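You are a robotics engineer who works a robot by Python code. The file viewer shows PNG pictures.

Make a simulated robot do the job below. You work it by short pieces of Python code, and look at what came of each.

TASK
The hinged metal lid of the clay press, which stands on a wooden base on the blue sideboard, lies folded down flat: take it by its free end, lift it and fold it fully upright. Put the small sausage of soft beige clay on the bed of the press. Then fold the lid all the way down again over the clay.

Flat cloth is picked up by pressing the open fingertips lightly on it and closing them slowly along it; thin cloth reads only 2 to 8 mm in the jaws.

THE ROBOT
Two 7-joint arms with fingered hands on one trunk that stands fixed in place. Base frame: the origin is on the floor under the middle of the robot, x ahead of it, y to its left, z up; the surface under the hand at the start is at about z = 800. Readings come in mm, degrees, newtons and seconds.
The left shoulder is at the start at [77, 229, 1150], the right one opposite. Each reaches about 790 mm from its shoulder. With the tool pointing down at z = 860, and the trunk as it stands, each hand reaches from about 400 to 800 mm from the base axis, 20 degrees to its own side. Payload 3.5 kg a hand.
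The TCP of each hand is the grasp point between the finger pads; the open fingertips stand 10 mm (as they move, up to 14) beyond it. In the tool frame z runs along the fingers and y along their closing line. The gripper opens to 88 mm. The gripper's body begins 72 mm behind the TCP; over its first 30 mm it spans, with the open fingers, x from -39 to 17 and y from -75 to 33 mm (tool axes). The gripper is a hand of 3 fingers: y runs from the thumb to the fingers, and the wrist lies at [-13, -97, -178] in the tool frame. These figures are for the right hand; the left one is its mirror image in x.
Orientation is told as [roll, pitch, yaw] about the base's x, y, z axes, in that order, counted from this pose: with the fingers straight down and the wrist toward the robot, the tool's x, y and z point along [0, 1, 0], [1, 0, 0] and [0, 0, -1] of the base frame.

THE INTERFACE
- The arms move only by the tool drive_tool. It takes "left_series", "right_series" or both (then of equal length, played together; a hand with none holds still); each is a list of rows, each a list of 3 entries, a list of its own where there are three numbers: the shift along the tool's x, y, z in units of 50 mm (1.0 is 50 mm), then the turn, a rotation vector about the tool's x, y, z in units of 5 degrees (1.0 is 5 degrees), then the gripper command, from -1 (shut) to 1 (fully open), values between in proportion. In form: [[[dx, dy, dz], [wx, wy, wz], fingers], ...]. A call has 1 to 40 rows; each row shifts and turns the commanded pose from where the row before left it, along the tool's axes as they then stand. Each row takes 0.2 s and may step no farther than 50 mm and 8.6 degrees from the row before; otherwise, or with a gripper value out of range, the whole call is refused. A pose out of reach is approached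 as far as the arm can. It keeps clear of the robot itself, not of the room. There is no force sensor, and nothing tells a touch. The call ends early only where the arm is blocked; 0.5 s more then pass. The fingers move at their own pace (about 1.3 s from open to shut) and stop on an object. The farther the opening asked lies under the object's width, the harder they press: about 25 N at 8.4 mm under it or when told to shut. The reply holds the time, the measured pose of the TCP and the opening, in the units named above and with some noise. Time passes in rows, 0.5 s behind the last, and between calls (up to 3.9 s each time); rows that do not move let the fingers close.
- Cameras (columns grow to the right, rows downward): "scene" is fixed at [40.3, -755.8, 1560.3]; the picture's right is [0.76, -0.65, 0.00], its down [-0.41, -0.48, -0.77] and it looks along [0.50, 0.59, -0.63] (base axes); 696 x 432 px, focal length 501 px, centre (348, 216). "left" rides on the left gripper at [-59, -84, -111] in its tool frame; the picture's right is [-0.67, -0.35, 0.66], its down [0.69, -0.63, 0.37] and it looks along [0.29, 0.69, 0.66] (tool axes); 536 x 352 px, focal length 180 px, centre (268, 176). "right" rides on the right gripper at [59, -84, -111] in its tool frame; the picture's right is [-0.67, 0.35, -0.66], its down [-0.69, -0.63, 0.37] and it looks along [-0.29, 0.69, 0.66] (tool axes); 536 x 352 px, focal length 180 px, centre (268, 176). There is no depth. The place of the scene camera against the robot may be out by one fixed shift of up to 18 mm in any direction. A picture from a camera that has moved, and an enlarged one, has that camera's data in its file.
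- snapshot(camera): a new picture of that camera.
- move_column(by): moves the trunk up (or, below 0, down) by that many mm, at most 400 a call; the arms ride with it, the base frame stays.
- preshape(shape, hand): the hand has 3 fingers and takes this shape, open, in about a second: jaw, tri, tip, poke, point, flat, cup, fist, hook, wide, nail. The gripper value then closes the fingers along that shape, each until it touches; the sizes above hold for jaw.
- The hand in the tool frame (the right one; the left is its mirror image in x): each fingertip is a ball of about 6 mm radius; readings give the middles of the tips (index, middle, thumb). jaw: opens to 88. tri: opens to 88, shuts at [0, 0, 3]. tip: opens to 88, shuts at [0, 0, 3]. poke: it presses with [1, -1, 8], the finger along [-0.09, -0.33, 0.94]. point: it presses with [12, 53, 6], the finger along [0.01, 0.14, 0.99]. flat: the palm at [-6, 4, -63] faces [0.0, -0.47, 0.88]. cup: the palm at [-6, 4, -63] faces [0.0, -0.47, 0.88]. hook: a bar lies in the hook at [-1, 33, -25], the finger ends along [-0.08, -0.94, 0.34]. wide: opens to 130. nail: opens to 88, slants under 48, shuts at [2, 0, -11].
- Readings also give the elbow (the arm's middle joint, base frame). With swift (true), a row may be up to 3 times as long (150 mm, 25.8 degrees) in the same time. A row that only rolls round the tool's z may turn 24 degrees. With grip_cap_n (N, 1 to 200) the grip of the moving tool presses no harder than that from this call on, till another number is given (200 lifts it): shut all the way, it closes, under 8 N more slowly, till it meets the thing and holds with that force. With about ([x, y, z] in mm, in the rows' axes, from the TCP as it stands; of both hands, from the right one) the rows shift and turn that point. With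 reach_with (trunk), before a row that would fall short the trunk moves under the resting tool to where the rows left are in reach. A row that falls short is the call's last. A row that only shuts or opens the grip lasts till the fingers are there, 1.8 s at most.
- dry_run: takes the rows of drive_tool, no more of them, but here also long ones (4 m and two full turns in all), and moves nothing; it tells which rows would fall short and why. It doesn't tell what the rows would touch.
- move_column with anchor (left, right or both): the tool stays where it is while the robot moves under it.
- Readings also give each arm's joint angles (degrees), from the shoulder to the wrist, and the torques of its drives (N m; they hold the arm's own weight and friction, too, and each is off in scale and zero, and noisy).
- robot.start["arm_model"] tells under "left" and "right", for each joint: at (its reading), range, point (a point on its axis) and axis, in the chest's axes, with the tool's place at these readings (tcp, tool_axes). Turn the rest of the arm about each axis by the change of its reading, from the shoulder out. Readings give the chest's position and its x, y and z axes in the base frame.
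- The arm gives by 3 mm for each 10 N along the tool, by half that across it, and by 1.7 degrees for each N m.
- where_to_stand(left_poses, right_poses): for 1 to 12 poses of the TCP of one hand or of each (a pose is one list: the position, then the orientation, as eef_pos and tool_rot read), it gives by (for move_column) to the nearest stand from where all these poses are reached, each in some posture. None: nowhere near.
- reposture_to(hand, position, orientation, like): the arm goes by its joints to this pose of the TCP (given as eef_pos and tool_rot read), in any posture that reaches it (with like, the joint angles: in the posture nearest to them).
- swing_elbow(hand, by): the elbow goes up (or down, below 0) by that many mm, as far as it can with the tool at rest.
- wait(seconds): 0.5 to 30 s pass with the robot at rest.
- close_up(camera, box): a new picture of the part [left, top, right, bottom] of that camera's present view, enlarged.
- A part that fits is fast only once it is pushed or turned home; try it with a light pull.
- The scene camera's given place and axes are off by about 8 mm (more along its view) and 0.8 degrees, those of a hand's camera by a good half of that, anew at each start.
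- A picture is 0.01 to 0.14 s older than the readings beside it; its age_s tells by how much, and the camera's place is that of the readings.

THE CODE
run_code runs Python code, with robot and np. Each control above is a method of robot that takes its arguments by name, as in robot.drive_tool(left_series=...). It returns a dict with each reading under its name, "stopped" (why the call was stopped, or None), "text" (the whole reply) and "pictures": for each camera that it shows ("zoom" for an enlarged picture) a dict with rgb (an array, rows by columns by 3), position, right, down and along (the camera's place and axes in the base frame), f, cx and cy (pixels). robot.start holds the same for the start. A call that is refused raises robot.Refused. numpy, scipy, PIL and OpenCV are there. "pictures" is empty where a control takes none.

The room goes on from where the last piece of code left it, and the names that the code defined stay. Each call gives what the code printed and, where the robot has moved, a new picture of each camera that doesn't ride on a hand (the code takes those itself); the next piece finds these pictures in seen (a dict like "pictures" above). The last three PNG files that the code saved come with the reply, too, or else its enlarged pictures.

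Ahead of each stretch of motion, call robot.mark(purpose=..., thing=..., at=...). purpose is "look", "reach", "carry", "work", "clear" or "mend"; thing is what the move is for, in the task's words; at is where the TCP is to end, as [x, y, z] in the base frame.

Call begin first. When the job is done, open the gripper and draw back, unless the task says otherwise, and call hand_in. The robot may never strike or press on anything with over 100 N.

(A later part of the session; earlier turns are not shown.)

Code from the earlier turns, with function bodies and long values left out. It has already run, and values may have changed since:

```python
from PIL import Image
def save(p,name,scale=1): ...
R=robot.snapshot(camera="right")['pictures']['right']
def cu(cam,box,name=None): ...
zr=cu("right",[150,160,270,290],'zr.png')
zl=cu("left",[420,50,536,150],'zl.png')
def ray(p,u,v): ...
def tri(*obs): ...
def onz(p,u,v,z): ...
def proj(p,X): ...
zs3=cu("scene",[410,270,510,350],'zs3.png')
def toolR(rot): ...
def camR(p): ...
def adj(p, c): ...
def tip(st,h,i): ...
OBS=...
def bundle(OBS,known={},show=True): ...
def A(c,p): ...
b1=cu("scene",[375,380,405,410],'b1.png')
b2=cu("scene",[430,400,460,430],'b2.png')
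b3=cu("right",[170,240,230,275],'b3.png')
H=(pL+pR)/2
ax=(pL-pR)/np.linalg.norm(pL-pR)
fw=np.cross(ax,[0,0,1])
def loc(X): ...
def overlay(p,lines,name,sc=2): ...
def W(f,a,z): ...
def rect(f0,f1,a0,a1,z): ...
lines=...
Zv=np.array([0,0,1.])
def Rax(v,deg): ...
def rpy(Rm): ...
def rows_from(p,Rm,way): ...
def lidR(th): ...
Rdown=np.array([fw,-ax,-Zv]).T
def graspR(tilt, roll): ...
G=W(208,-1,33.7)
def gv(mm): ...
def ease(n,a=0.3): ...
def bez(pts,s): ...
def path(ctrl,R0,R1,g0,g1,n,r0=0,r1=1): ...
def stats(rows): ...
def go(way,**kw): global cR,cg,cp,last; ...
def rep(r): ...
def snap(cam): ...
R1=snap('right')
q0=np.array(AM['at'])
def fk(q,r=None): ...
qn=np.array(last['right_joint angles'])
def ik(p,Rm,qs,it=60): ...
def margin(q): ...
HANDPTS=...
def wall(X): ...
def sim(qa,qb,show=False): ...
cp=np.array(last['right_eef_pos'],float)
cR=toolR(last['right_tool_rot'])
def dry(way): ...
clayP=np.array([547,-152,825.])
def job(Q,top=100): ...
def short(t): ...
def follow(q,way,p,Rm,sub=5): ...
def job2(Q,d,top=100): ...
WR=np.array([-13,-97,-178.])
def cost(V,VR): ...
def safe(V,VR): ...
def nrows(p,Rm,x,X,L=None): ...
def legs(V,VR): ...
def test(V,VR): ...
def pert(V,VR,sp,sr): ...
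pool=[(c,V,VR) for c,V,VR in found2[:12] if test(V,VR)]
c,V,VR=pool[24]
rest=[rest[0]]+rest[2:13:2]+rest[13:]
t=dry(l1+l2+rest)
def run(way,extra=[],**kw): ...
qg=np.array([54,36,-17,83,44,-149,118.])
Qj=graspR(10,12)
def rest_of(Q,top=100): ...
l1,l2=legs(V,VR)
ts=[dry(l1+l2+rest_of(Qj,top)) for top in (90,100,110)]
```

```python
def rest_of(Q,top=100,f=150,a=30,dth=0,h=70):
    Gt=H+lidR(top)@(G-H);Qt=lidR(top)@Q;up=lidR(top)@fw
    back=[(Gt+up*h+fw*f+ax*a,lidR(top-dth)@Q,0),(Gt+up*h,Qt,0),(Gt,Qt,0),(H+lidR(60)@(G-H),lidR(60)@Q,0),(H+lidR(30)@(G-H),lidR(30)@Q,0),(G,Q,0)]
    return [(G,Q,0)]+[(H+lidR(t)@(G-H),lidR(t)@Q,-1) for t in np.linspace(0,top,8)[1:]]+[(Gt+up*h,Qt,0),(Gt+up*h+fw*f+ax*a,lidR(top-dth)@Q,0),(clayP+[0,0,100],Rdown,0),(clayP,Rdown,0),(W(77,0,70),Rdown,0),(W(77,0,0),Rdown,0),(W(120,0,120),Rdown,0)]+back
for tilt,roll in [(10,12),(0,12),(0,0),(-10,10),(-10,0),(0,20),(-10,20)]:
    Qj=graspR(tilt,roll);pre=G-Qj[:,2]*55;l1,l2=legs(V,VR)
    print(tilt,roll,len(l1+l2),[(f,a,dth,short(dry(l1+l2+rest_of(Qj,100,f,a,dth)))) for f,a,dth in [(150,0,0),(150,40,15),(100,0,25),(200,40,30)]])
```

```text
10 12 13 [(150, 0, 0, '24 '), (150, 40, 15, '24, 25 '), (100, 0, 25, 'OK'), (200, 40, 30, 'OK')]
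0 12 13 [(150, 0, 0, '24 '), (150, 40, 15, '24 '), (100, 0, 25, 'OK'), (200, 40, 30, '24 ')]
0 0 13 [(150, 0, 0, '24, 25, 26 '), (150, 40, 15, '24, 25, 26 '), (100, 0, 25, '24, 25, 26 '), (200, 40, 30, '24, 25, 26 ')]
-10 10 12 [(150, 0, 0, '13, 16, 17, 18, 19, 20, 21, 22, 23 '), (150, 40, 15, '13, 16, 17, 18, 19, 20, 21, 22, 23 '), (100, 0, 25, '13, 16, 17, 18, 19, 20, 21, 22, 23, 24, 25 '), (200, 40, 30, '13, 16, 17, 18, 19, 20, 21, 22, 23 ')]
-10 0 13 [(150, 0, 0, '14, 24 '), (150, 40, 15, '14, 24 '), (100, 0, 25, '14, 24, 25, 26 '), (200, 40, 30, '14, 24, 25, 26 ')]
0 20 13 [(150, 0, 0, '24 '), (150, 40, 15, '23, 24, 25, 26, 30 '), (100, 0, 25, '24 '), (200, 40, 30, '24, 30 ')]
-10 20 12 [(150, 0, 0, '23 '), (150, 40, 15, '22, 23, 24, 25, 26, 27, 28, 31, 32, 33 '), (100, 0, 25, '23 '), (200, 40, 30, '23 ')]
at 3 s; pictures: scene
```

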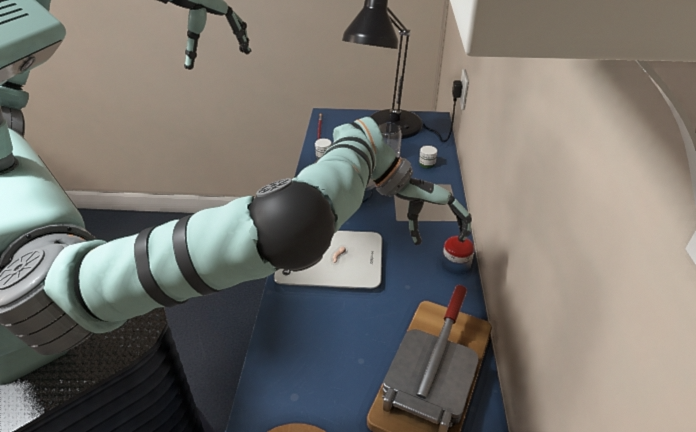

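```python
Qj=graspR(10,12);pre=G-Qj[:,2]*55;l1,l2=legs(V,VR)
robot.mark(purpose="mend",thing="free end of the lid of the clay press",at=V.tolist())
if run(l1,l2+rest_of(Qj,100,200,40,30)):
    print('next:',dry(l2+rest_of(Qj,100,200,40,30)))
    R2=snap('right');overlay(A('r',R2),lines,'o2.png')
```

```text
max step (25.5, 5.7, 6)
t 5.7 stopped None pos [473.7, -460.2, 1006.6] rot [9.9, -18.3, -39.4] open 54.5
 err [-1.3 -1.1  0.3] rot err [ 0.15  0.04 -0.5 ] elbow [78.5, -528.0, 1203.6] 
 q [-51.2, 104.9, 55.2, 124.3, 61.2, -70.8, 117.5] tau [4.77, 3.05, 6.1, -0.82, -0.4, -0.16, -0.04] 
 tips [[6.1, 32.8, 4.0], [-8.9, 31.4, 2.6], [-0.4, -33.6, 3.5]] chest [24.4, -2.4, 1120.7]
next: right hand would fall short: row 18 (row 18: the arm would meet the robot's body; short by 4.0 mm and 1.0 degrees; another posture of the arm reaches the last pose; with reach_with the robot looks for a place from which the rows are in reach)
at 6 s; pictures: scene, o2.png
```

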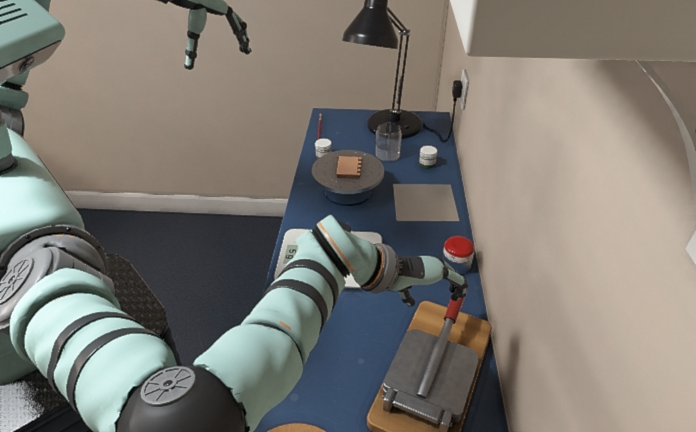

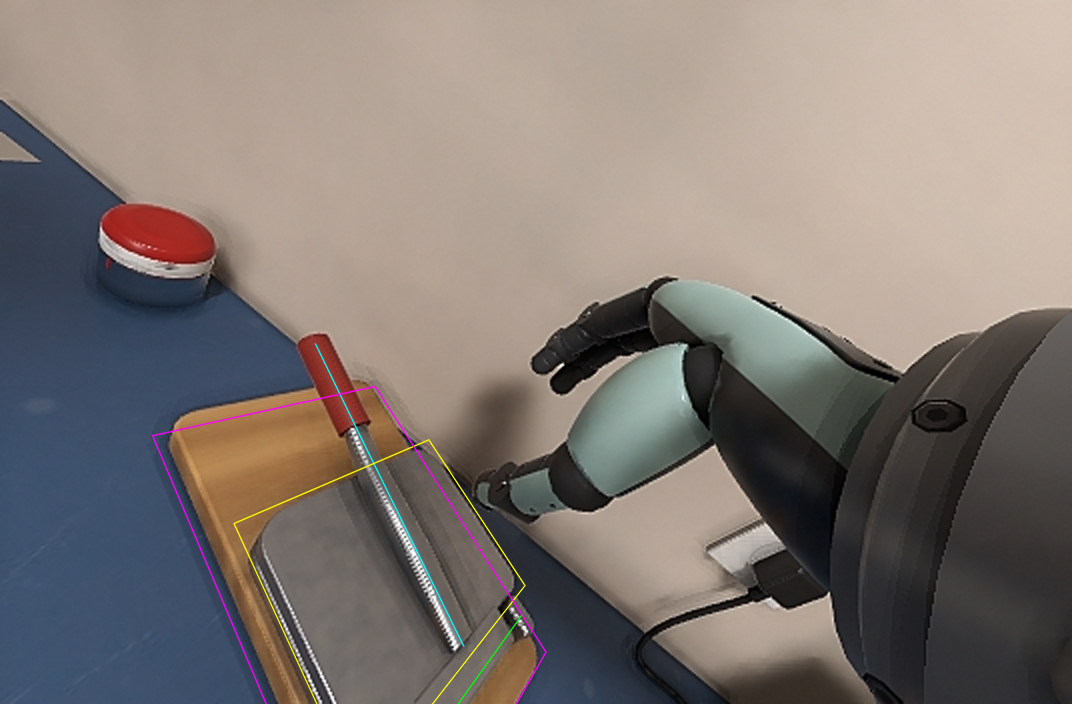

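```python
zR2=cu('right',[130,150,290,352],'zR2.png')
robot.mark(purpose="reach",thing="free end of the lid of the clay press",at=G.tolist())
l2=path([cp,pre-Qj[:,2]*70,pre],cR,Qj,gv(52),gv(52),9)
if run(l2,rest_of(Qj)[:9]):
    R3=snap('right');overlay(A('r',R3),lines,'o2.png')
    zR3=cu('right',[150,130,350,330],'zR3.png')
```

```text
max step (23.6, 5.1, 9)
t 8.2 stopped stopped in row 1 (right hand): the arm was blocked; the commanded pose is now the measured one pos [472.9, -460.1, 1012.0] rot [9.4, -18.9, -38.9] open 54.7
 err [-120.4  -42.3   83.5] rot err [  6.4  -19.39  29.91] elbow [83.7, -539.9, 1098.8] 
 q [0.0, 85.4, 18.2, 127.2, 66.3, -90.6, 105.9] tau [5.14, 9.46, 5.93, -0.07, -0.51, 0.01, -0.04] 
 tips [[6.1, 32.8, 4.0], [-8.9, 31.4, 2.6], [-0.4, -33.6, 3.5]] chest [23.3, -0.2, 1124.6]
at 8 s; pictures: scene, zR2.png, o2.png, zR3.png
```

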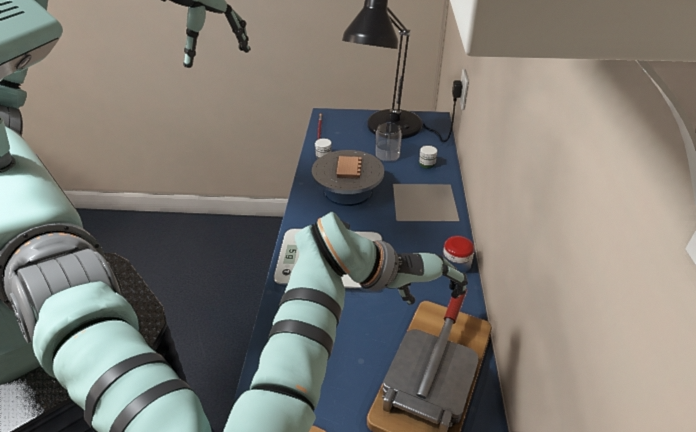

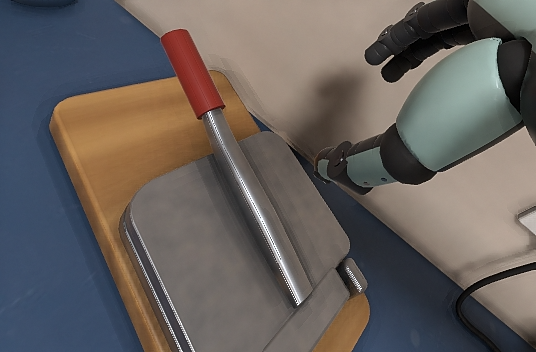

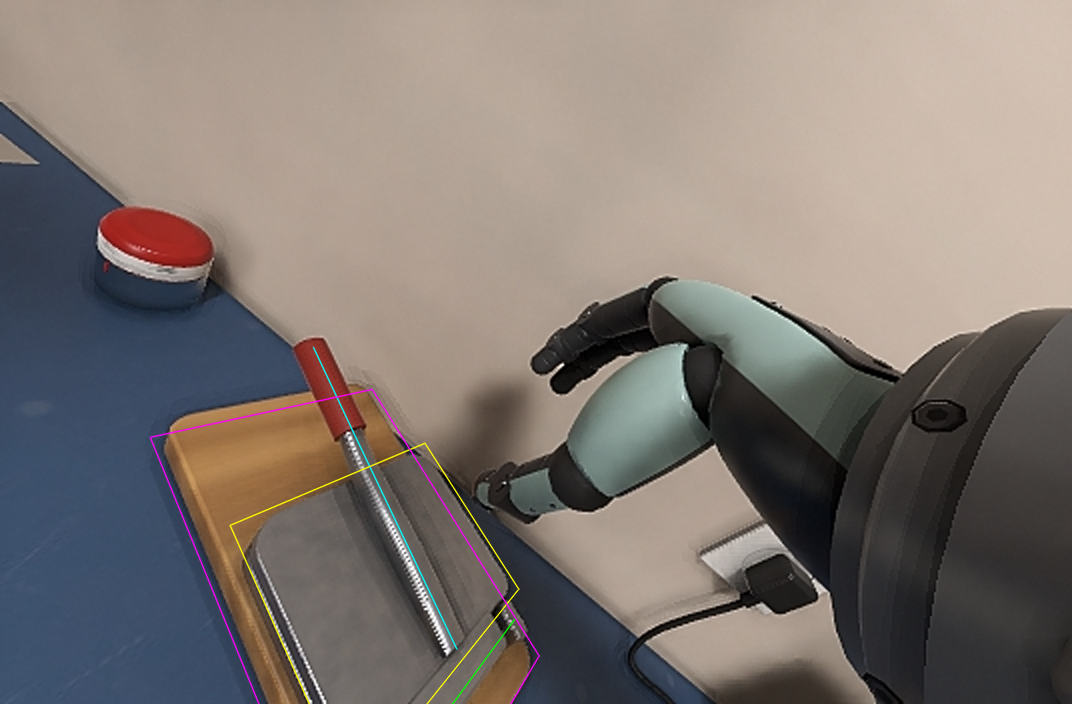

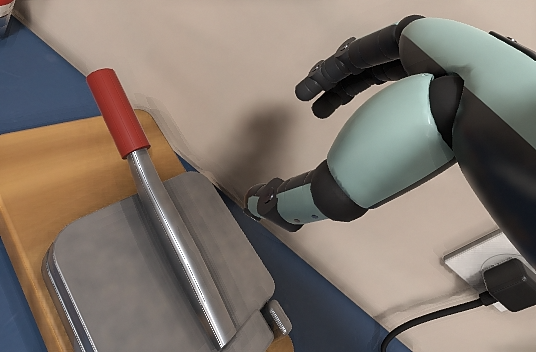

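```python
print(last['text'])
cp=np.array(last['right_eef_pos'],float);cR=toolR(last['right_tool_rot'])
data=[(q0,[1.6,5.78,4.25,-3.53,0.01,0.21,-0.07]),(qn,[11.75,-2.86,5.48,-1.77,-0.4,-0.35,-0.02]),
([-51.2,104.9,55.2,124.3,61.2,-70.8,117.5],[4.77,3.05,6.1,-0.82,-0.4,-0.16,-0.04]),(last['right_joint angles'],last['right_joint torques'])]
def greg(q):
    x,X,pts,axs=fk(np.array(q));ms=[((pts[1]+pts[3])/2,3),(pts[3],3),((pts[3]+pts[5])/2,4),(pts[5],5),(x+X@[-10,-40,-100],7)]
    return np.array([[axs[j]@np.cross((c-pts[j])/1000,[0,0,9.81]) if j<k else 0 for c,k in ms] for j in range(7)])
from scipy.optimize import nnls
m,_=nnls(np.vstack([greg(q) for q,t in data[:3]]),np.concatenate([t for q,t in data[:3]]));print(m)
for q,t in data:print((np.array(t)-greg(q)@m).round(2))
Lb=snap('left');save(Lb,'l.png',2);Rb=snap('right');overlay(A('r',Rb),lines,'o2.png')
for n,p in (('start right',R),('R1',R1)):print(n,[proj(A('r',p),[84,-540,z]).round(0) for z in (800,900,1040)])
```

```text
t: 8.2
left_eef_pos: [402.2, -40.5, 1266.4]
left_tool_rot: [0.0, 0.1, 0.1]
left_opening: 87.4
left_shape: jaw
left_fingertips: [[-5.0, 49.0, 2.2], [8.1, 50.0, 2.3], [0.1, -49.9, 0.8]]
left_joint angles: [151.3, 42.3, -83.8, 91.4, 142.4, -110.1, 116.9]
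left_joint torques: [7.51, 2.96, 2.5, -3.78, -0.3, -0.07, 0.11]
left_elbow: [252.8, 252.9, 1396.4]
right_eef_pos: [472.9, -460.1, 1012.0]
right_tool_rot: [9.4, -18.9, -38.9]
right_opening: 54.7
right_shape: jaw
right_fingertips: [[6.1, 32.8, 4.0], [-8.9, 31.4, 2.6], [-0.4, -33.6, 3.5]]
right_joint angles: [0.0, 85.4, 18.2, 127.2, 66.3, -90.6, 105.9]
right_joint torques: [5.14, 9.46, 5.93, -0.07, -0.51, 0.01, -0.04]
right_elbow: [83.7, -539.9, 1098.8]
right joints allow a turn about the tool's z of: [40.0, -310.0]
trunk travel left (down, up): [-202.0, 253.0]
chest position: [23.3, -0.2, 1124.6]
chest axes: [[0.9853, 0.0002, -0.1706], [0.0, 1.0, 0.0013], [0.1706, -0.0013, 0.9853]]
stopped in row 1 (right hand): the arm was blocked; the commanded pose is now the measured one
[0.         2.25484893 0.         1.37748441 0.4826799 ]
[ 0.03 -0.07  0.1   0.54  0.02 -0.01 -0.08]
[ 0.15 -0.68 -0.1   0.43 -0.06 -0.12 -0.03]
[-0.03 -0.2   0.25  0.31 -0.08 -0.08 -0.05]
[ 0.23 -0.11  0.03 -0.07 -0.17  0.03 -0.05]
start right [array([ 69., 474.]), array([ 63., 540.]), array([ 39., 776.])]
R1 [array([265., 592.]), array([339., 643.]), array([505., 758.])]
at 8 s; pictures: l.png, o2.png
```

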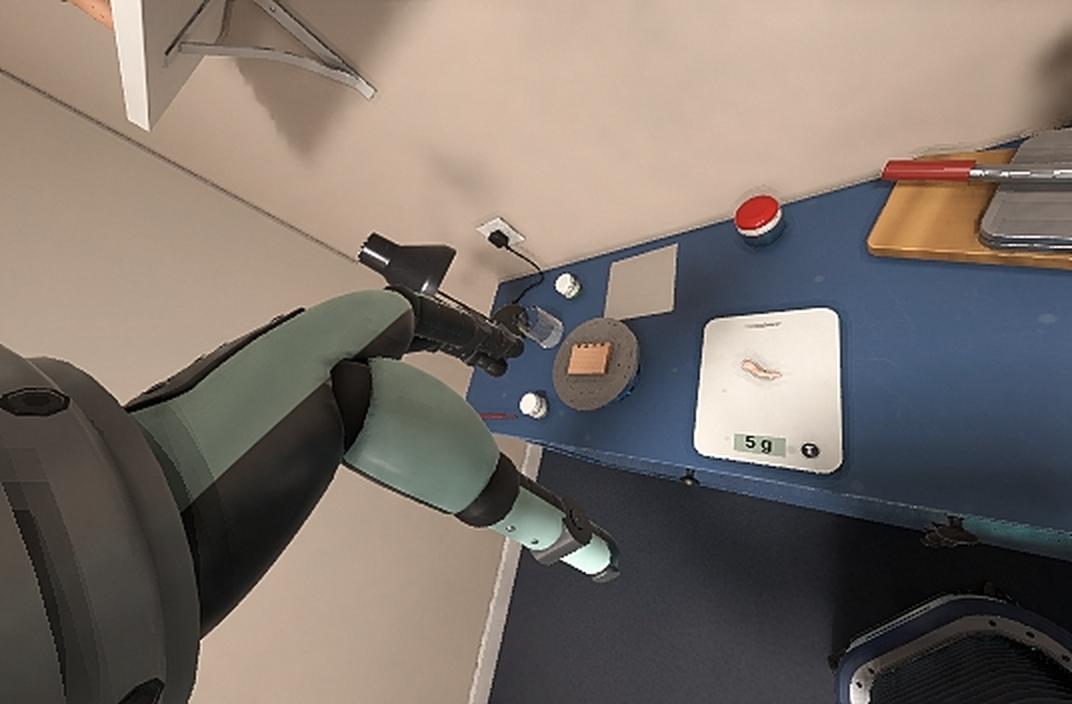

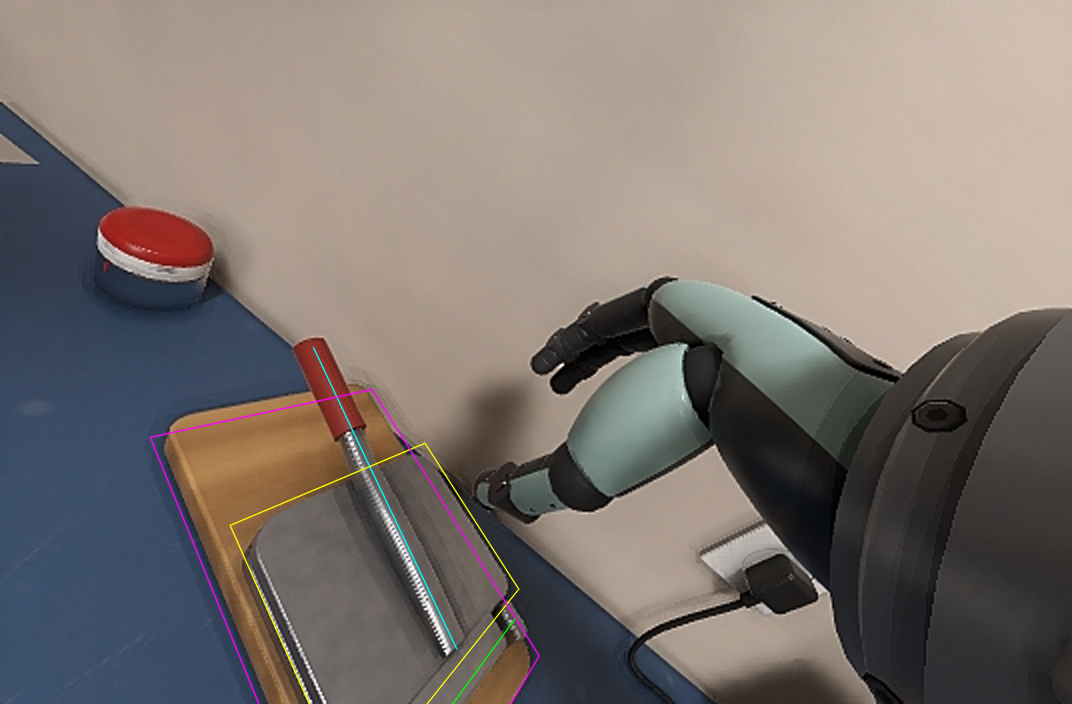

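```python
l2=path([cp,pre-Qj[:,2]*70,pre],cR,Qj,gv(52),gv(52),9)
def shifted(way,d): return [(x+np.array([0,0,d]),X,g) for x,X,g in way]
print('now',dry(l2+rest_of(Qj,100,200,40,30)))
tt=[dry(shifted(l2+rest_of(Qj,top,200,40,30),-80)) for top in (90,100,110)];print('trunk +80',tt)
```

```text
now every row is in reach
trunk +80 ['every row is in reach', 'every row is in reach', 'every row is in reach']
at 8 s; pictures: scene
```

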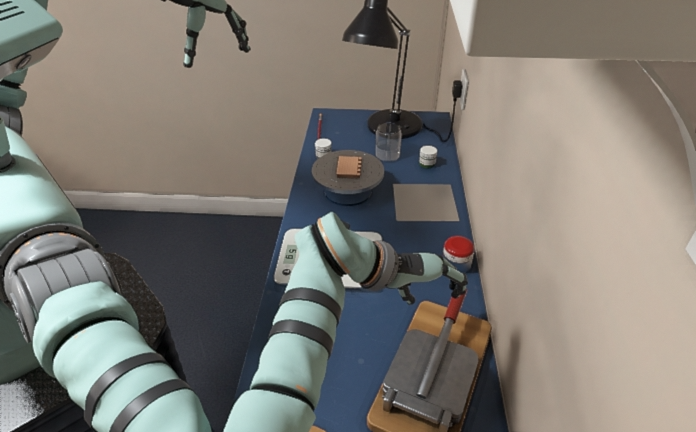

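```python
robot.mark(purpose="reach",thing="free end of the lid of the clay press",at=G.tolist())
last=robot.move_column(by=80,anchor="right");rep(last);print(last['chest axes'],last['left_eef_pos'],last['left_elbow'])
print('tau res',(np.array(last['right_joint torques'])-greg(last['right_joint angles'])@m).round(2))
cp=np.array(last['right_eef_pos'],float);cR=toolR(last['right_tool_rot'])
l2=path([cp,pre-Qj[:,2]*70,pre],cR,Qj,gv(52),gv(52),9)
print([dry(l2+rest_of(Qj,top,200,40,30)) for top in (90,100,110)])
```

```text
t 10.2 stopped None pos [472.8, -461.5, 1010.9] rot [9.4, -18.8, -38.9] open 54.7
 err [-0.1 -1.4 -1.1] rot err [0.06 0.08 0.  ] elbow [72.8, -530.3, 1129.0] 
 q [5.8, 75.9, -3.3, 121.6, 49.0, -84.3, 104.9] tau [5.59, 10.58, 6.38, 1.6, -0.38, -0.11, 0.04] 
 tips [[6.1, 32.8, 4.0], [-8.9, 31.4, 2.6], [-0.4, -33.6, 3.5]] chest [-2.6, -1.8, 1202.9]
[[0.9964, 0.0002, -0.0849], [0.0, 1.0, 0.0017], [0.0849, -0.0017, 0.9964]] [404.0, -40.4, 1346.4] [216.4, 244.2, 1486.4]
tau res [-0.43  0.9   0.36  0.28 -0.05 -0.1   0.03]
['every row is in reach', 'every row is in reach', 'every row is in reach']
at 10 s; pictures: scene
```

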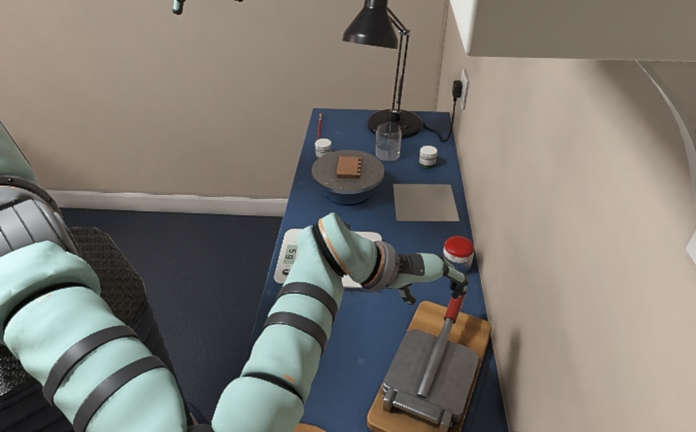

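```python
if run(l2,rest_of(Qj)[:9]):
    R3=snap('right');overlay(A('r',R3),lines,'o2.png')
    zR3=cu('right',[150,130,350,330],'zR3.png')
```

```text
max step (24.2, 5.1, 9)
t 12.4 stopped None pos [592.5, -415.6, 930.6] rot [-10.3, -12.0, -64.0] open 54.7
 err [-0.8  2.2  2.1] rot err [-0.2  -0.01 -0.14] elbow [276.6, -378.1, 1069.5] 
 q [51.4, 39.0, -31.6, 68.4, 47.3, -124.7, 120.5] tau [14.79, 6.09, 4.35, 2.92, -0.53, -0.24, -0.05] 
 tips [[6.1, 32.8, 4.0], [-8.9, 31.4, 2.6], [-0.4, -33.6, 3.5]] chest [-3.3, 0.0, 1206.1]
at 12 s; pictures: scene, o2.png, zR3.png
```

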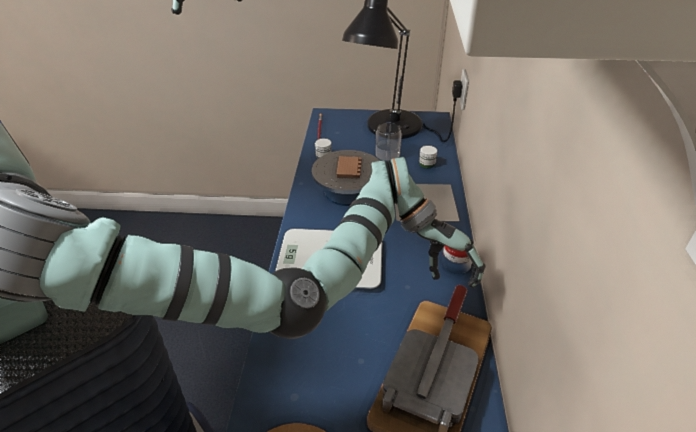

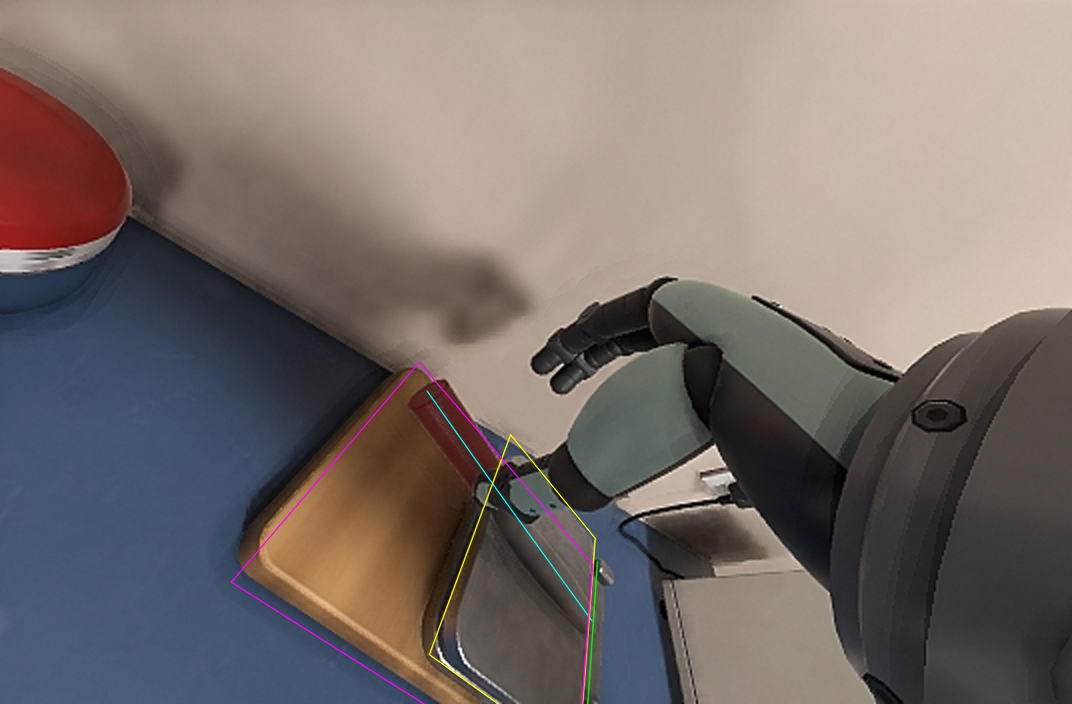

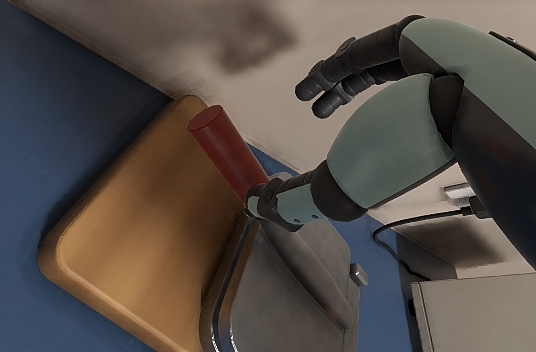

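```python
zb=cu('right',[290,220,470,352],'zb.png')
zh=cu('right',[190,175,280,265],'zh.png')
im=Image.fromarray(R1['rgb'][270:352,260:420]).resize((160*6,82*6),Image.LANCZOS);im.save('r1b.png')
```

```text
at 12 s; pictures: zb.png, zh.png, r1b.png
```

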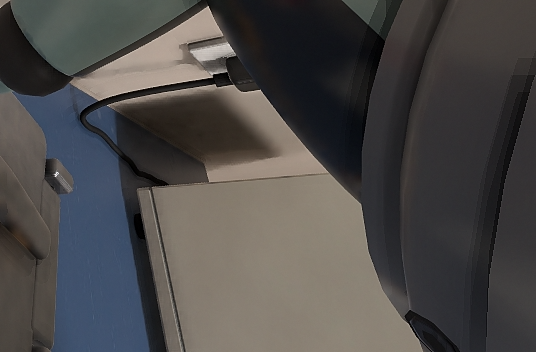

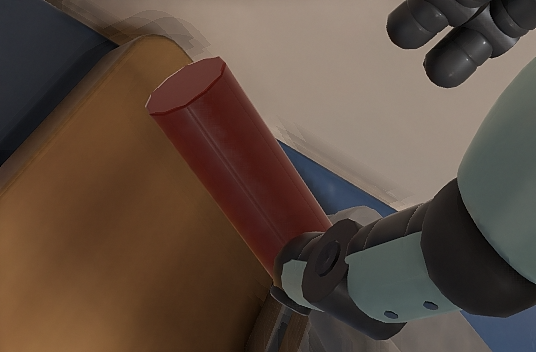

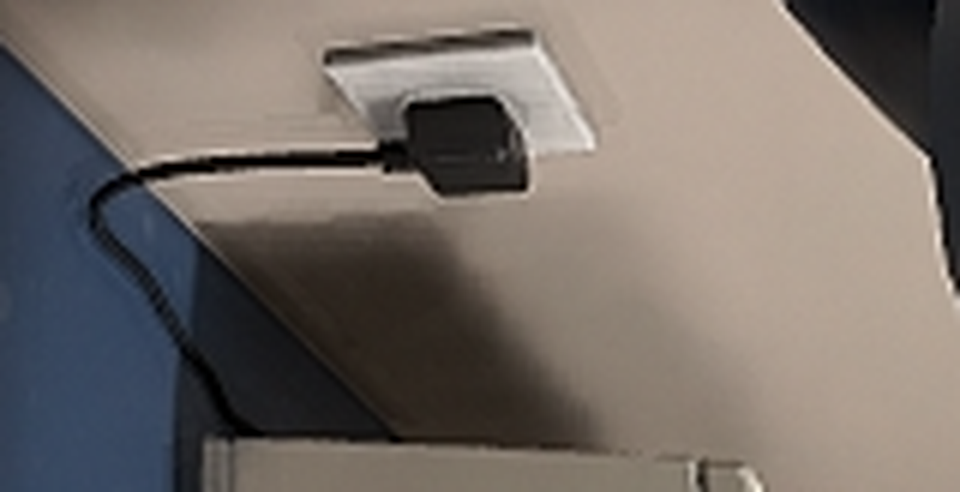

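```python
u=lambda x,y:(260+(x+.5)/6-.5,270+(y+.5)/6-.5)
c0,e=tri((A('r',R1),*u(204,437)),(A('r',zb),138,188));print('box corner',c0,e)
for z in (805,810,815):print(z,onz(A('r',R1),*u(204,437),z),onz(A('r',zb),138,188,z),onz(A('r',zb),168,351,z))
cb=onz(A('r',zb),138,188,808)
for z in (950,1000,1030,1060,1100):print(z,proj(A('r',R1),[cb[0],cb[1],z]).round(0),u(755,470))
OBS['red1']=[('s',zs3,357,96),('r',zr,311,34),('l',zl,207,122),('r',zh,186,86)]
OBS['red0'].append(('r',zR2,211,110))
OBS['rodend'].append(('r',zR2,305,297))
OBS['pinL']=[('s',b1,243,236),('r',b3,70,158)]
C,P=bundle(OBS)
for n in ['rodend','red0','red1','pinL']:print(n,loc(P[n]))
```

```text
box corner [ 253.4 -751.1  817.8] [0.6, 0.6]
805 [ 238.8 -775.9  805. ] [ 229.5 -780.9  805. ] [ 138.6 -687.7  805. ]
810 [ 244.5 -766.6  810. ] [ 239.  -768.7  810. ] [ 150.3 -677.8  810. ]
815 [ 250.1 -757.3  815. ] [ 248.6 -756.5  815. ] [ 162.1 -667.9  815. ]
950 [349. 347.] (385.4166666666667, 347.9166666666667)
1000 [371. 348.] (385.4166666666667, 347.9166666666667)
1030 [386. 349.] (385.4166666666667, 347.9166666666667)
1060 [401. 350.] (385.4166666666667, 347.9166666666667)
1100 [423. 351.] (385.4166666666667, 347.9166666666667)
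s [ 14.88 -11.93   1.09   0.3    0.11   0.45]
r [ 1.75 -2.05 -4.58  0.53 -0.14 -0.72]
l [-0.89 -2.02  0.46  0.18 -0.01 -0.24]
d1 [484.7 -49.6 824. ] [(-0.3, -0.0), (0.5, -0.2), (0.1, 0.6)]
d2 [502.6 -65.1 824.2] [(0.5, -0.3), (-0.5, 0.4), (-0.1, -0.0)]
d3 [ 460.9 -108.4  823.9] [(-0.6, -0.2), (0.6, 0.3), (-0.1, 0.4)]
d4 [443.6 -92.1 824.7] [(-0.1, -0.0), (-0.0, 0.2), (-0.1, -0.2)]
T [ 434.2 -117.4  824.5] [(-0.1, 0.3), (0.1, -0.4), (0.2, -0.1)]
p1 [ 740.2 -133.5  806.6] [(0.1, -0.1), (-0.1, 0.2), (-0.0, 0.0)]
p2 [ 852.3 -232.6  806.7] [(0.2, -0.1), (-0.8, -0.0), (0.1, -0.4)]
p3 [ 953.8 -120.2  805.3] [(0.1, 0.3), (0.2, -0.8), (0.4, 0.1)]
sp1 [558.7 -96.8 823.8] [(-0.2, -0.1), (0.1, 0.3), (-0.2, 0.0)]
sp2 [ 606.9 -299.9  806. ] [(0.6, -0.1), (-1.0, -0.5), (0.5, -0.0)]
sp3 [ 416.3 -370.5  805.9] [(-0.7, 0.3), (0.8, -0.4)]
clay_a [ 563.1 -144.7  827.8] [(0.5, 0.1), (-0.5, -0.4), (0.4, -0.0)]
clay_b [ 528.1 -161.8  827.8] [(-0.1, -0.3), (-0.3, 0.9), (-0.5, -0.5)]
rodend [ 418.8 -506.6  861. ] [(0.7, -0.4), (-0.1, 0.2), (-0.4, 1.3)]
red0 [ 554.7 -445.9  877.8] [(0.2, -0.5), (-0.0, 0.7), (-0.3, -0.1), (0.1, 1.5)]
red1 [ 620.6 -415.7  888.4] [(-0.8, 1.0), (-0.3, -3.5), (0.0, -0.1), (0.3, -0.7)]
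pinL [ 377.8 -463.8  850.7] [(-0.0, 0.0), (0.1, -0.0)]
rodend [21.8  0.4 19.2]
red0 [170.6   0.5  36. ]
red1 [243.1   1.3  46.6]
pinL [ 1.8 56.2  8.9]
at 12 s; pictures: none, as the robot has not moved
```

```python
c1=cu('scene',[415,240,505,325],'c1.png')
c2=cu('left',[400,20,500,110],'c2.png')
c3=cu('right',[225,150,315,270],'c3.png')
tips=[tip(last,'right',i) for i in range(3)]
for c,p,nm in (('s',c1,'c1.png'),('l',c2,'c2.png'),('r',c3,'c3.png')):
    print(c,[proj(A(c,p),t).round(0) for t in tips],[round(6*p['f']/((t-p['position'])@p['along']),1) for t in tips])
    overlay(A(c,p),[([t],(0,255,0)) for t in tips],nm)
```

```text
s [array([420., 213.]), array([406., 232.]), array([225., 195.])] [17.6, 17.8, 17.1]
l [array([295., 263.]), array([327., 259.]), array([268., 363.])] [9.3, 9.6, 9.3]
r [array([261.,  99.]), array([292., 130.]), array([184., 289.])] [18.4, 18.2, 24.9]
at 12 s; pictures: c1.png, c2.png, c3.png
```

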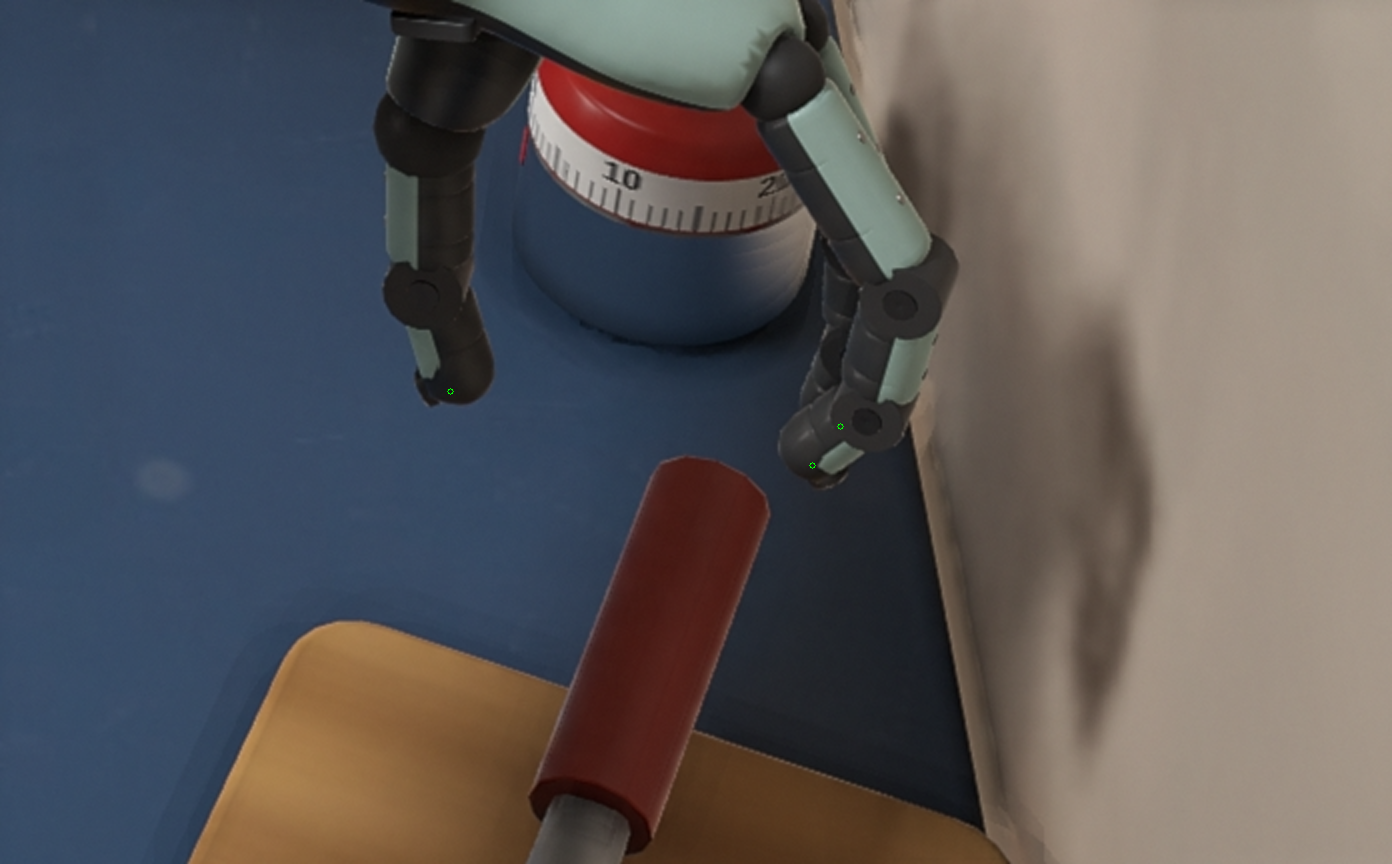

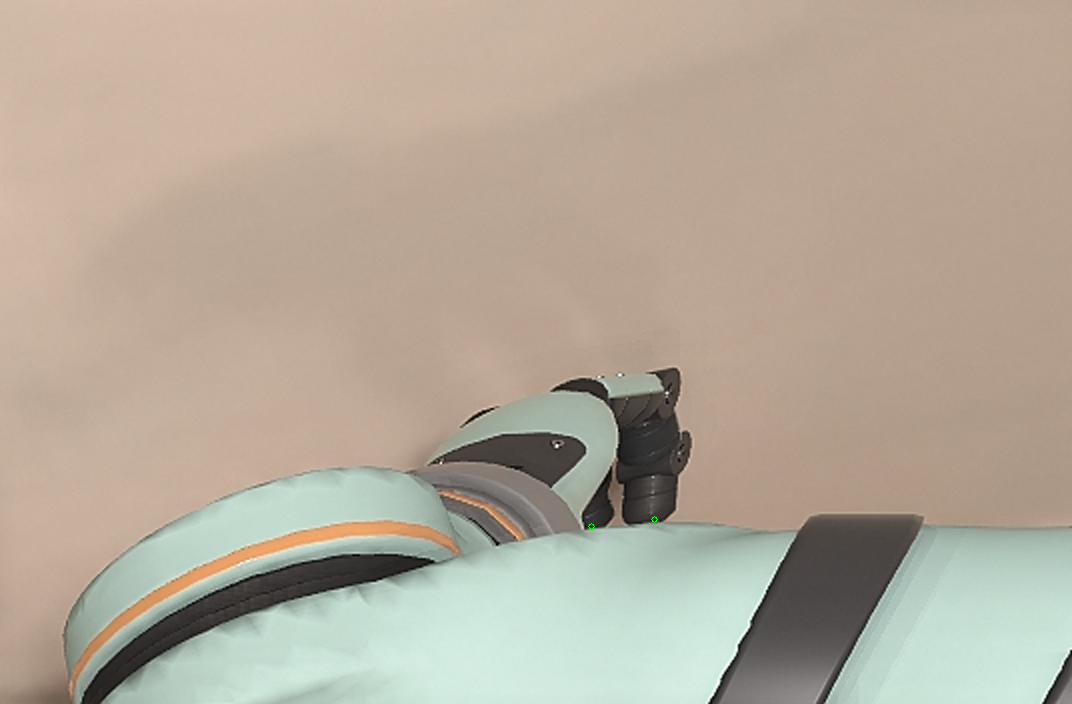

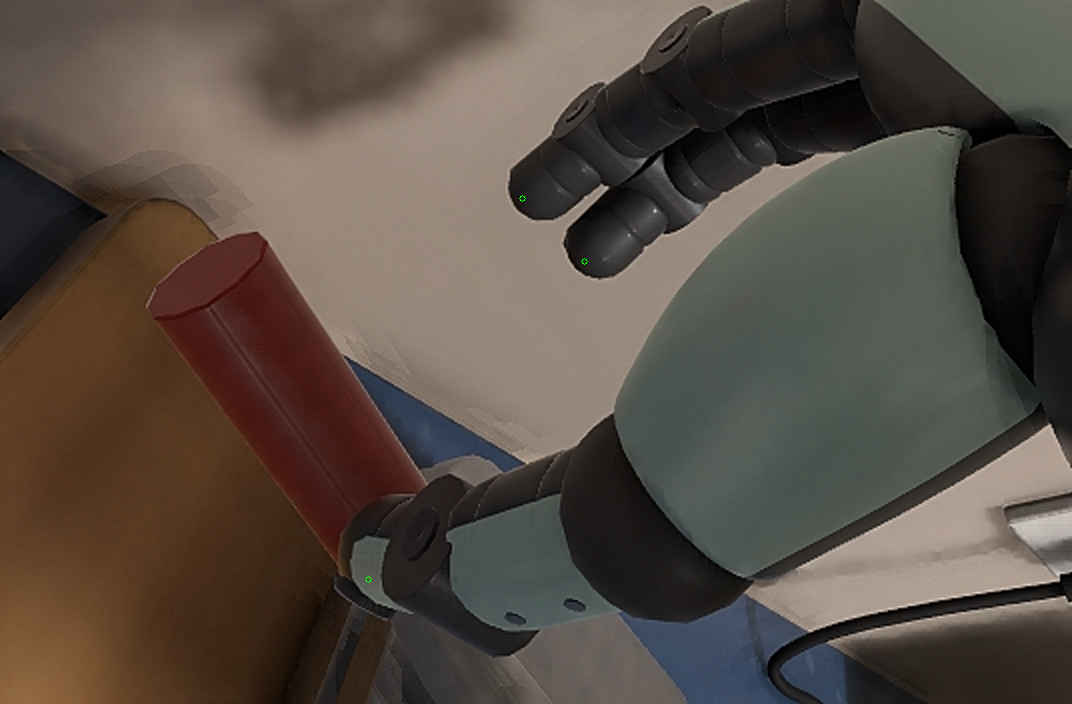

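```python
h=lambda x,y:((x+.5)/2-.5,(y+.5)/2-.5)
known={'t0':tips[0],'t1':tips[1],'t2':tips[2]}
OBS['t0']=[('r',c3,*h(543,185)),('l',c2,*h(586,505))]
OBS['t1']=[('r',c3,*h(599,244)),('s',c1,*h(813,446)),('l',c2,*h(648,502))]
OBS['t2']=[('s',c1,*h(459,370))]
OBS['red1']=[('s',c1,*h(712,492)),('l',zl,207,122),('r',zh,186,86)]
OBS['red0']=[('s',c1,*h(591,817)),('r',zr,294,91),('l',zl,362,123),('r',zR2,211,110)]
OBS['sp2'].append(('s',c1,*h(163,480)))
OBS['box']=[('r',R1,*u(204,437)),('r',zb,138,188)]
C,P=bundle(OBS,known)
for n in ['rodend','red0','red1','pinL']:print(n,loc(P[n]))
```

```text
s [ 11.86 -12.87  -4.96   0.04   0.13   0.33]
r [-1.18  0.6  -5.66  0.56 -0.16 -0.84]
l [-0.05 -0.43 -0.53 -0.06 -0.03 -0.05]
d1 [482.5 -46.4 816.7] [(-0.1, -0.0), (0.5, -0.2), (0.3, 0.8)]
d2 [500.5 -62.  817. ] [(0.7, -0.3), (-0.6, 0.4), (0.0, 0.1)]
d3 [ 458.4 -105.9  817. ] [(-0.3, -0.2), (0.5, 0.2), (-0.1, 0.5)]
d4 [440.9 -89.4 817.7] [(0.2, -0.0), (-0.2, 0.1), (-0.0, -0.1)]
T [ 431.4 -115.1  817.7] [(0.1, 0.3), (-0.1, -0.5), (0.3, -0.1)]
p1 [ 740.4 -130.9  799.2] [(-0.0, -0.1), (-0.0, 0.3), (-0.2, -0.0)]
p2 [ 853.8 -230.8  799.3] [(-0.0, 0.1), (-0.6, 0.1), (-0.3, -0.7)]
p3 [ 956.2 -117.1  797.4] [(-0.1, 0.3), (0.3, -0.6), (0.1, 0.1)]
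sp1 [557.  -94.  816.8] [(-0.1, -0.2), (0.1, 0.3), (-0.1, 0.1)]
sp2 [ 606.3 -299.1  799. ] [(0.7, 0.2), (-0.8, -0.4), (0.1, -0.5), (-0.3, -0.1)]
sp3 [ 413.8 -370.4  799.5] [(-0.7, 0.3), (0.7, -0.4)]
clay_a [ 561.5 -142.5  821.1] [(0.5, 0.1), (-0.5, -0.5), (0.4, -0.0)]
clay_b [ 526.1 -159.8  821.3] [(-0.1, -0.3), (-0.3, 0.9), (-0.5, -0.5)]
rodend [ 417.  -507.4  854.7] [(0.6, -0.0), (-0.2, -0.7), (0.6, 1.7)]
red0 [ 553.5 -445.8  872.2] [(-0.4, -0.1), (-0.1, 0.5), (-1.7, -1.0), (1.6, 2.9)]
red1 [ 619.5 -416.   882.6] [(-1.2, 0.5), (0.2, -1.2), (-0.2, -0.6)]
pinL [ 375.2 -464.5  844.9] [(-0.0, 0.0), (0.1, -0.1)]
t0 [ 611.8 -443.1  932.5] [(-1.4, -1.1), (0.6, 2.5)]
t1 [ 597.8 -447.4  936.2] [(0.9, 1.0), (1.9, -0.7), (0.7, 0.3)]
t2 [ 577.5 -387.1  920.3] [(-0.7, 0.2)]
box [ 252.6 -753.8  820.4] [(-0.2, 0.2), (0.1, -0.1)]
rodend [19.8  0.3 12.9]
red0 [169.6   1.1  30.4]
red1 [242.    1.5  40.8]
pinL [-0.9 56.6  3.1]
at 12 s; pictures: none, as the robot has not moved
```

```python
pL=P['pinL'];pR=onz(A('s',b2),441,355,pL[2]);H=(pL+pR)/2
d=P['red1']-P['rodend'];fw1=np.array([d[0],d[1],0]);fw1/=np.linalg.norm(fw1)
ax2=(pL-pR)/np.linalg.norm(pL-pR);fw2=np.cross(ax2,Zv);print(np.degrees(np.arctan2(fw1[1],fw1[0])),np.degrees(np.arctan2(fw2[1],fw2[0])))
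fw=(2*fw1+fw2);fw/=np.linalg.norm(fw);ax=np.cross(Zv,fw);Rdown=np.array([fw,-ax,-Zv]).T
print(H,[loc(P[n]) for n in ['rodend','red0','red1']])
Hc=P['red0']+(P['red1']-P['red0'])*0.55
Qj=graspR(10,12);G=Hc+Qj[:,2]*3;print(G,loc(G))
way=path([cp,G],cR,Qj,gv(52),gv(52),4)+[(G,Qj,-1)]
robot.mark(purpose="reach",thing="free end of the lid of the clay press",at=G.tolist())
if run(way,rest_of(Qj)[1:9],grip_cap_n=18):
    c1=cu('scene',[415,240,505,325],'c1.png');c3=cu('right',[225,150,315,270],'c3.png')
```

```text
24.312735863794984 24.56221828602582
[ 398.53415706 -515.57553092  844.91979972] [array([20.2, -0.2,  9.8]), array([170. ,  -0.5,  27.3]), array([242.4,  -0.5,  37.6])]
[ 589.59540747 -430.17269289  874.99812498] [209.3  -1.1  30.1]
max step (17.1, 0.1, 5)
t 16.1 stopped None pos [589.4, -430.3, 873.6] rot [-10.4, -12.0, -63.5] open 16.7
 err [-0.2 -0.1 -1.4] rot err [-0.24  0.08 -0.05] elbow [270.7, -379.3, 1057.1] 
 q [49.0, 38.6, -35.9, 62.8, 41.7, -112.5, 118.1] tau [15.28, 6.9, 4.68, 3.51, -0.71, -0.37, 0.02] 
 tips [[4.9, 13.2, 2.9], [-9.1, 14.8, 3.0], [-0.1, -11.1, 2.6]] chest [-2.9, -0.3, 1206.0]
at 16 s; pictures: scene, c1.png, c3.png
```

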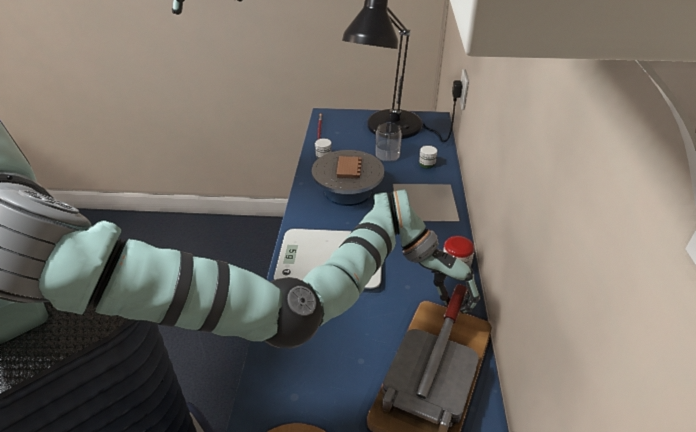

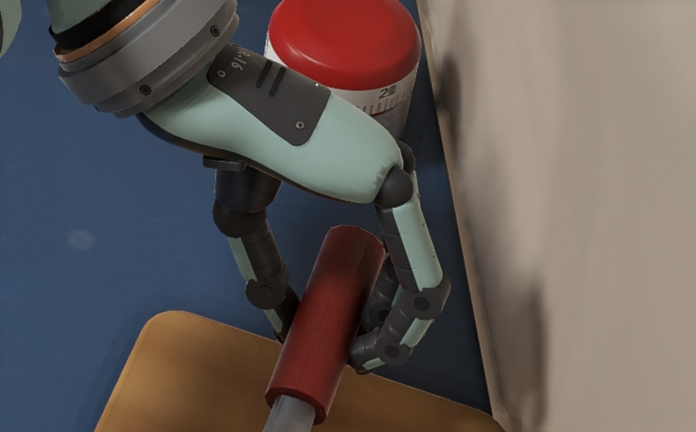

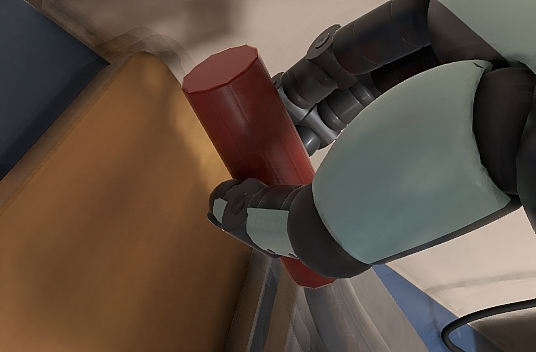

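```python
qa=np.array([5.8,75.9,-3.3,121.6,49.0,-84.3,104.9])
o=follow(qa,l2,np.array([472.8,-461.5,1010.9]),toolR([9.4,-18.8,-38.9]));print(o[-1][0].round(0),fk(o[-1][0])[2][3].round(0))
def arc(t0,t1,n,g=-1,a=0.3): return [(H+lidR(t)@(G-H),lidR(t)@Qj,g) for t in t0+(t1-t0)*ease(n,a)]
wa=[(H+lidR(t)@(G-H),lidR(t)@Qj,-1) for t in range(10,111,10)]
for t,(q,e) in zip(range(10,111,10),follow(np.array(last['right_joint angles']),wa,G,Qj)):
    pts=fk(q)[2];el=pts[3];print(t,q.round(0),'elbow',el.round(0),'to box plane',round((el[0]+el[1]+505)/1.414),'x-y',round(el[0]-el[1]),'wrist',pts[5].round(0),round((pts[5][0]+pts[5][1]+505)/1.414))
```

```text
[  52.   39.  -32.   67.   47. -123.  119.] [ 279. -378. 1070.]
10 [  44.   45.  -30.   77.   44. -113.  123.] elbow [ 244. -411. 1055.] to box plane 239 x-y 655 wrist [ 516. -319. 1065.] 496
20 [  37.   50.  -24.   90.   45. -112.  128.] elbow [ 214. -440. 1056.] to box plane 197 x-y 654 wrist [ 479. -336. 1094.] 458
30 [  30.   55.  -18.  101.   46. -108.  132.] elbow [ 179. -467. 1060.] to box plane 153 x-y 646 wrist [ 437. -355. 1116.] 415
40 [  21.   60.  -11.  110.   45. -102.  136.] elbow [ 137. -490. 1066.] to box plane 108 x-y 628 wrist [ 393. -375. 1129.] 370
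50 [  9.  64.  -2. 118.  42. -92. 140.] elbow [  89. -507. 1074.] to box plane 62 x-y 597 wrist [ 347. -395. 1134.] 323
60 [ -4.  64.   9. 123.  35. -80. 143.] elbow [  36. -512. 1074.] to box plane 21 x-y 549 wrist [ 301. -416. 1130.] 276
70 [-16.  59.  19. 127.  27. -67. 143.] elbow [ -17. -502. 1062.] to box plane -10 x-y 484 wrist [ 257. -436. 1118.] 230
80 [-25.  51.  26. 128.  19. -52. 143.] elbow [ -67. -477. 1044.] to box plane -27 x-y 410 wrist [ 215. -455. 1097.] 187
90 [-30.  41.  30. 127.  11. -35. 142.] elbow [-105. -441. 1023.] to box plane -28 x-y 336 wrist [ 177. -473. 1068.] 148
100 [-32.  31.  33. 124.   4. -17. 140.] elbow [-127. -399. 1001.] to box plane -15 x-y 272 wrist [ 144. -487. 1033.] 115
110 [-32.  23.  35. 118.  -0.  -0. 138.] elbow [-134. -362.  981.] to box plane 7 x-y 227 wrist [ 118. -500.  992.] 87
at 16 s; pictures: none, as the robot has not moved
```

```python
def swing(q,dz):
    q=np.array(q,float);x,X,pts,_=fk(q);z0=pts[3][2]
    for k in range(400):
        _,_,pts,axs=fk(q)
        if (pts[3][2]-z0)*np.sign(dz)>=abs(dz):break
        J=np.array([np.r_[np.cross(a,x-o),a*200] for a,o in zip(axs,pts)]).T
        nv=np.linalg.svd(J)[2][-1];dzz=fk(q+nv*.1)[2][3][2]-pts[3][2]
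        if abs(dzz)<.01:break
        q,_=ik(x,X,q+nv*np.sign(dzz)*np.sign(dz)*.7)
    return q
def boxd(X):
    a=max(0,(X[0]+X[1]+505)/1.414);b=max(0,(493-(X[0]-X[1]))/1.414);c=max(0,X[2]-1070);return np.sqrt(a*a+b*b+c*c)
qc=np.array(last['right_joint angles'])
for dz in (-20,-30,-40,-50):
    q1=swing(qc,dz);print(dz,q1.round(0),fk(q1)[2][3].round(0))
    for t,(q,e) in list(zip(range(10,111,10),follow(q1,wa,G,Qj)))[2::2]:
        pts=fk(q)[2];el=pts[3];print('   ',t,q.round(0),'elbow',el.round(0),'box',round(boxd(el)),round(boxd(pts[5])),round(e,1))
```

```text
-20 [  46.   33.  -25.   63.   31. -112.  112.] [ 265. -361. 1036.]
    30 [  27.   44.   -6.  101.   38. -110.  121.] elbow [ 179. -433. 1017.] box 178 418 0.0
    50 [ 10.  49.   8. 118.  38. -96. 126.] elbow [  97. -465. 1011.] box 97 329 0.0
    70 [-10.  44.  24. 127.  31. -71. 126.] elbow [  -4. -458.  999.] box 41 235 0.0
    90 [-25.  32.  34. 128.  25. -37. 121.] elbow [ -90. -408.  984.] box 124 148 0.0
    110 [-32.  23.  35. 118.  22.  -0. 115.] elbow [-134. -362.  981.] box 188 87 0.0
-30 [  45.   30.  -18.   63.   25. -112.  108.] [ 263. -350. 1026.]
    30 [  27.   38.   -1.  101.   32. -110.  114.] elbow [ 181. -410.  997.] box 195 418 0.0
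    50 [ 12.  41.  13. 118.  35. -97. 118.] elbow [ 105. -437.  985.] box 123 329 0.0
    70 [ -6.  37.  27. 128.  33. -73. 117.] elbow [   9. -432.  972.] box 69 235 0.0
    90 [-21.  27.  37. 128.  32. -39. 111.] elbow [ -77. -389.  965.] box 131 148 0.0
    110 [-32.  23.  35. 118.  34.  -0. 104.] elbow [-134. -362.  981.] box 188 87 0.0
-40 [  44.   26.  -12.   62.   18. -110.  103.] [ 261. -336. 1016.]
    30 [  27.   31.    5.  101.   26. -109.  107.] elbow [ 185. -383.  980.] box 217 418 0.0
    50 [ 14.  33.  17. 118.  32. -98. 109.] elbow [ 117. -404.  963.] box 154 329 0.0
    70 [ -2.  30.  31. 128.  35. -75. 108.] elbow [  27. -401.  949.] box 103 235 0.0
    90 [-17.  22.  40. 128.  40. -43. 100.] elbow [ -60. -366.  945.] box 143 148 0.0
    110 [-32.  23.  35. 118.  48.  -0.  89.] elbow [-134. -361.  981.] box 188 87 0.0
-50 [  43.   21.   -3.   62.    8. -107.   97.] [ 260. -316. 1006.]
    30 [  28.   23.   12.  101.   19. -107.   97.] elbow [ 192. -348.  965.] box 247 418 0.0
    50 [ 17.  23.  23. 118.  27. -98.  99.] elbow [ 134. -361.  944.] box 197 329 0.0
    70 [  3.  21.  36. 128.  36. -79.  97.] elbow [  55. -361.  928.] box 151 235 0.0
    90 [-11.  15.  46. 128.  48. -49.  88.] elbow [ -29. -335.  924.] box 166 148 0.0
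    110 [-32.  23.  35. 118.  74.  -0.  64.] elbow [-134. -361.  981.] box 188 87 0.0
at 16 s; pictures: none, as the robot has not moved
```

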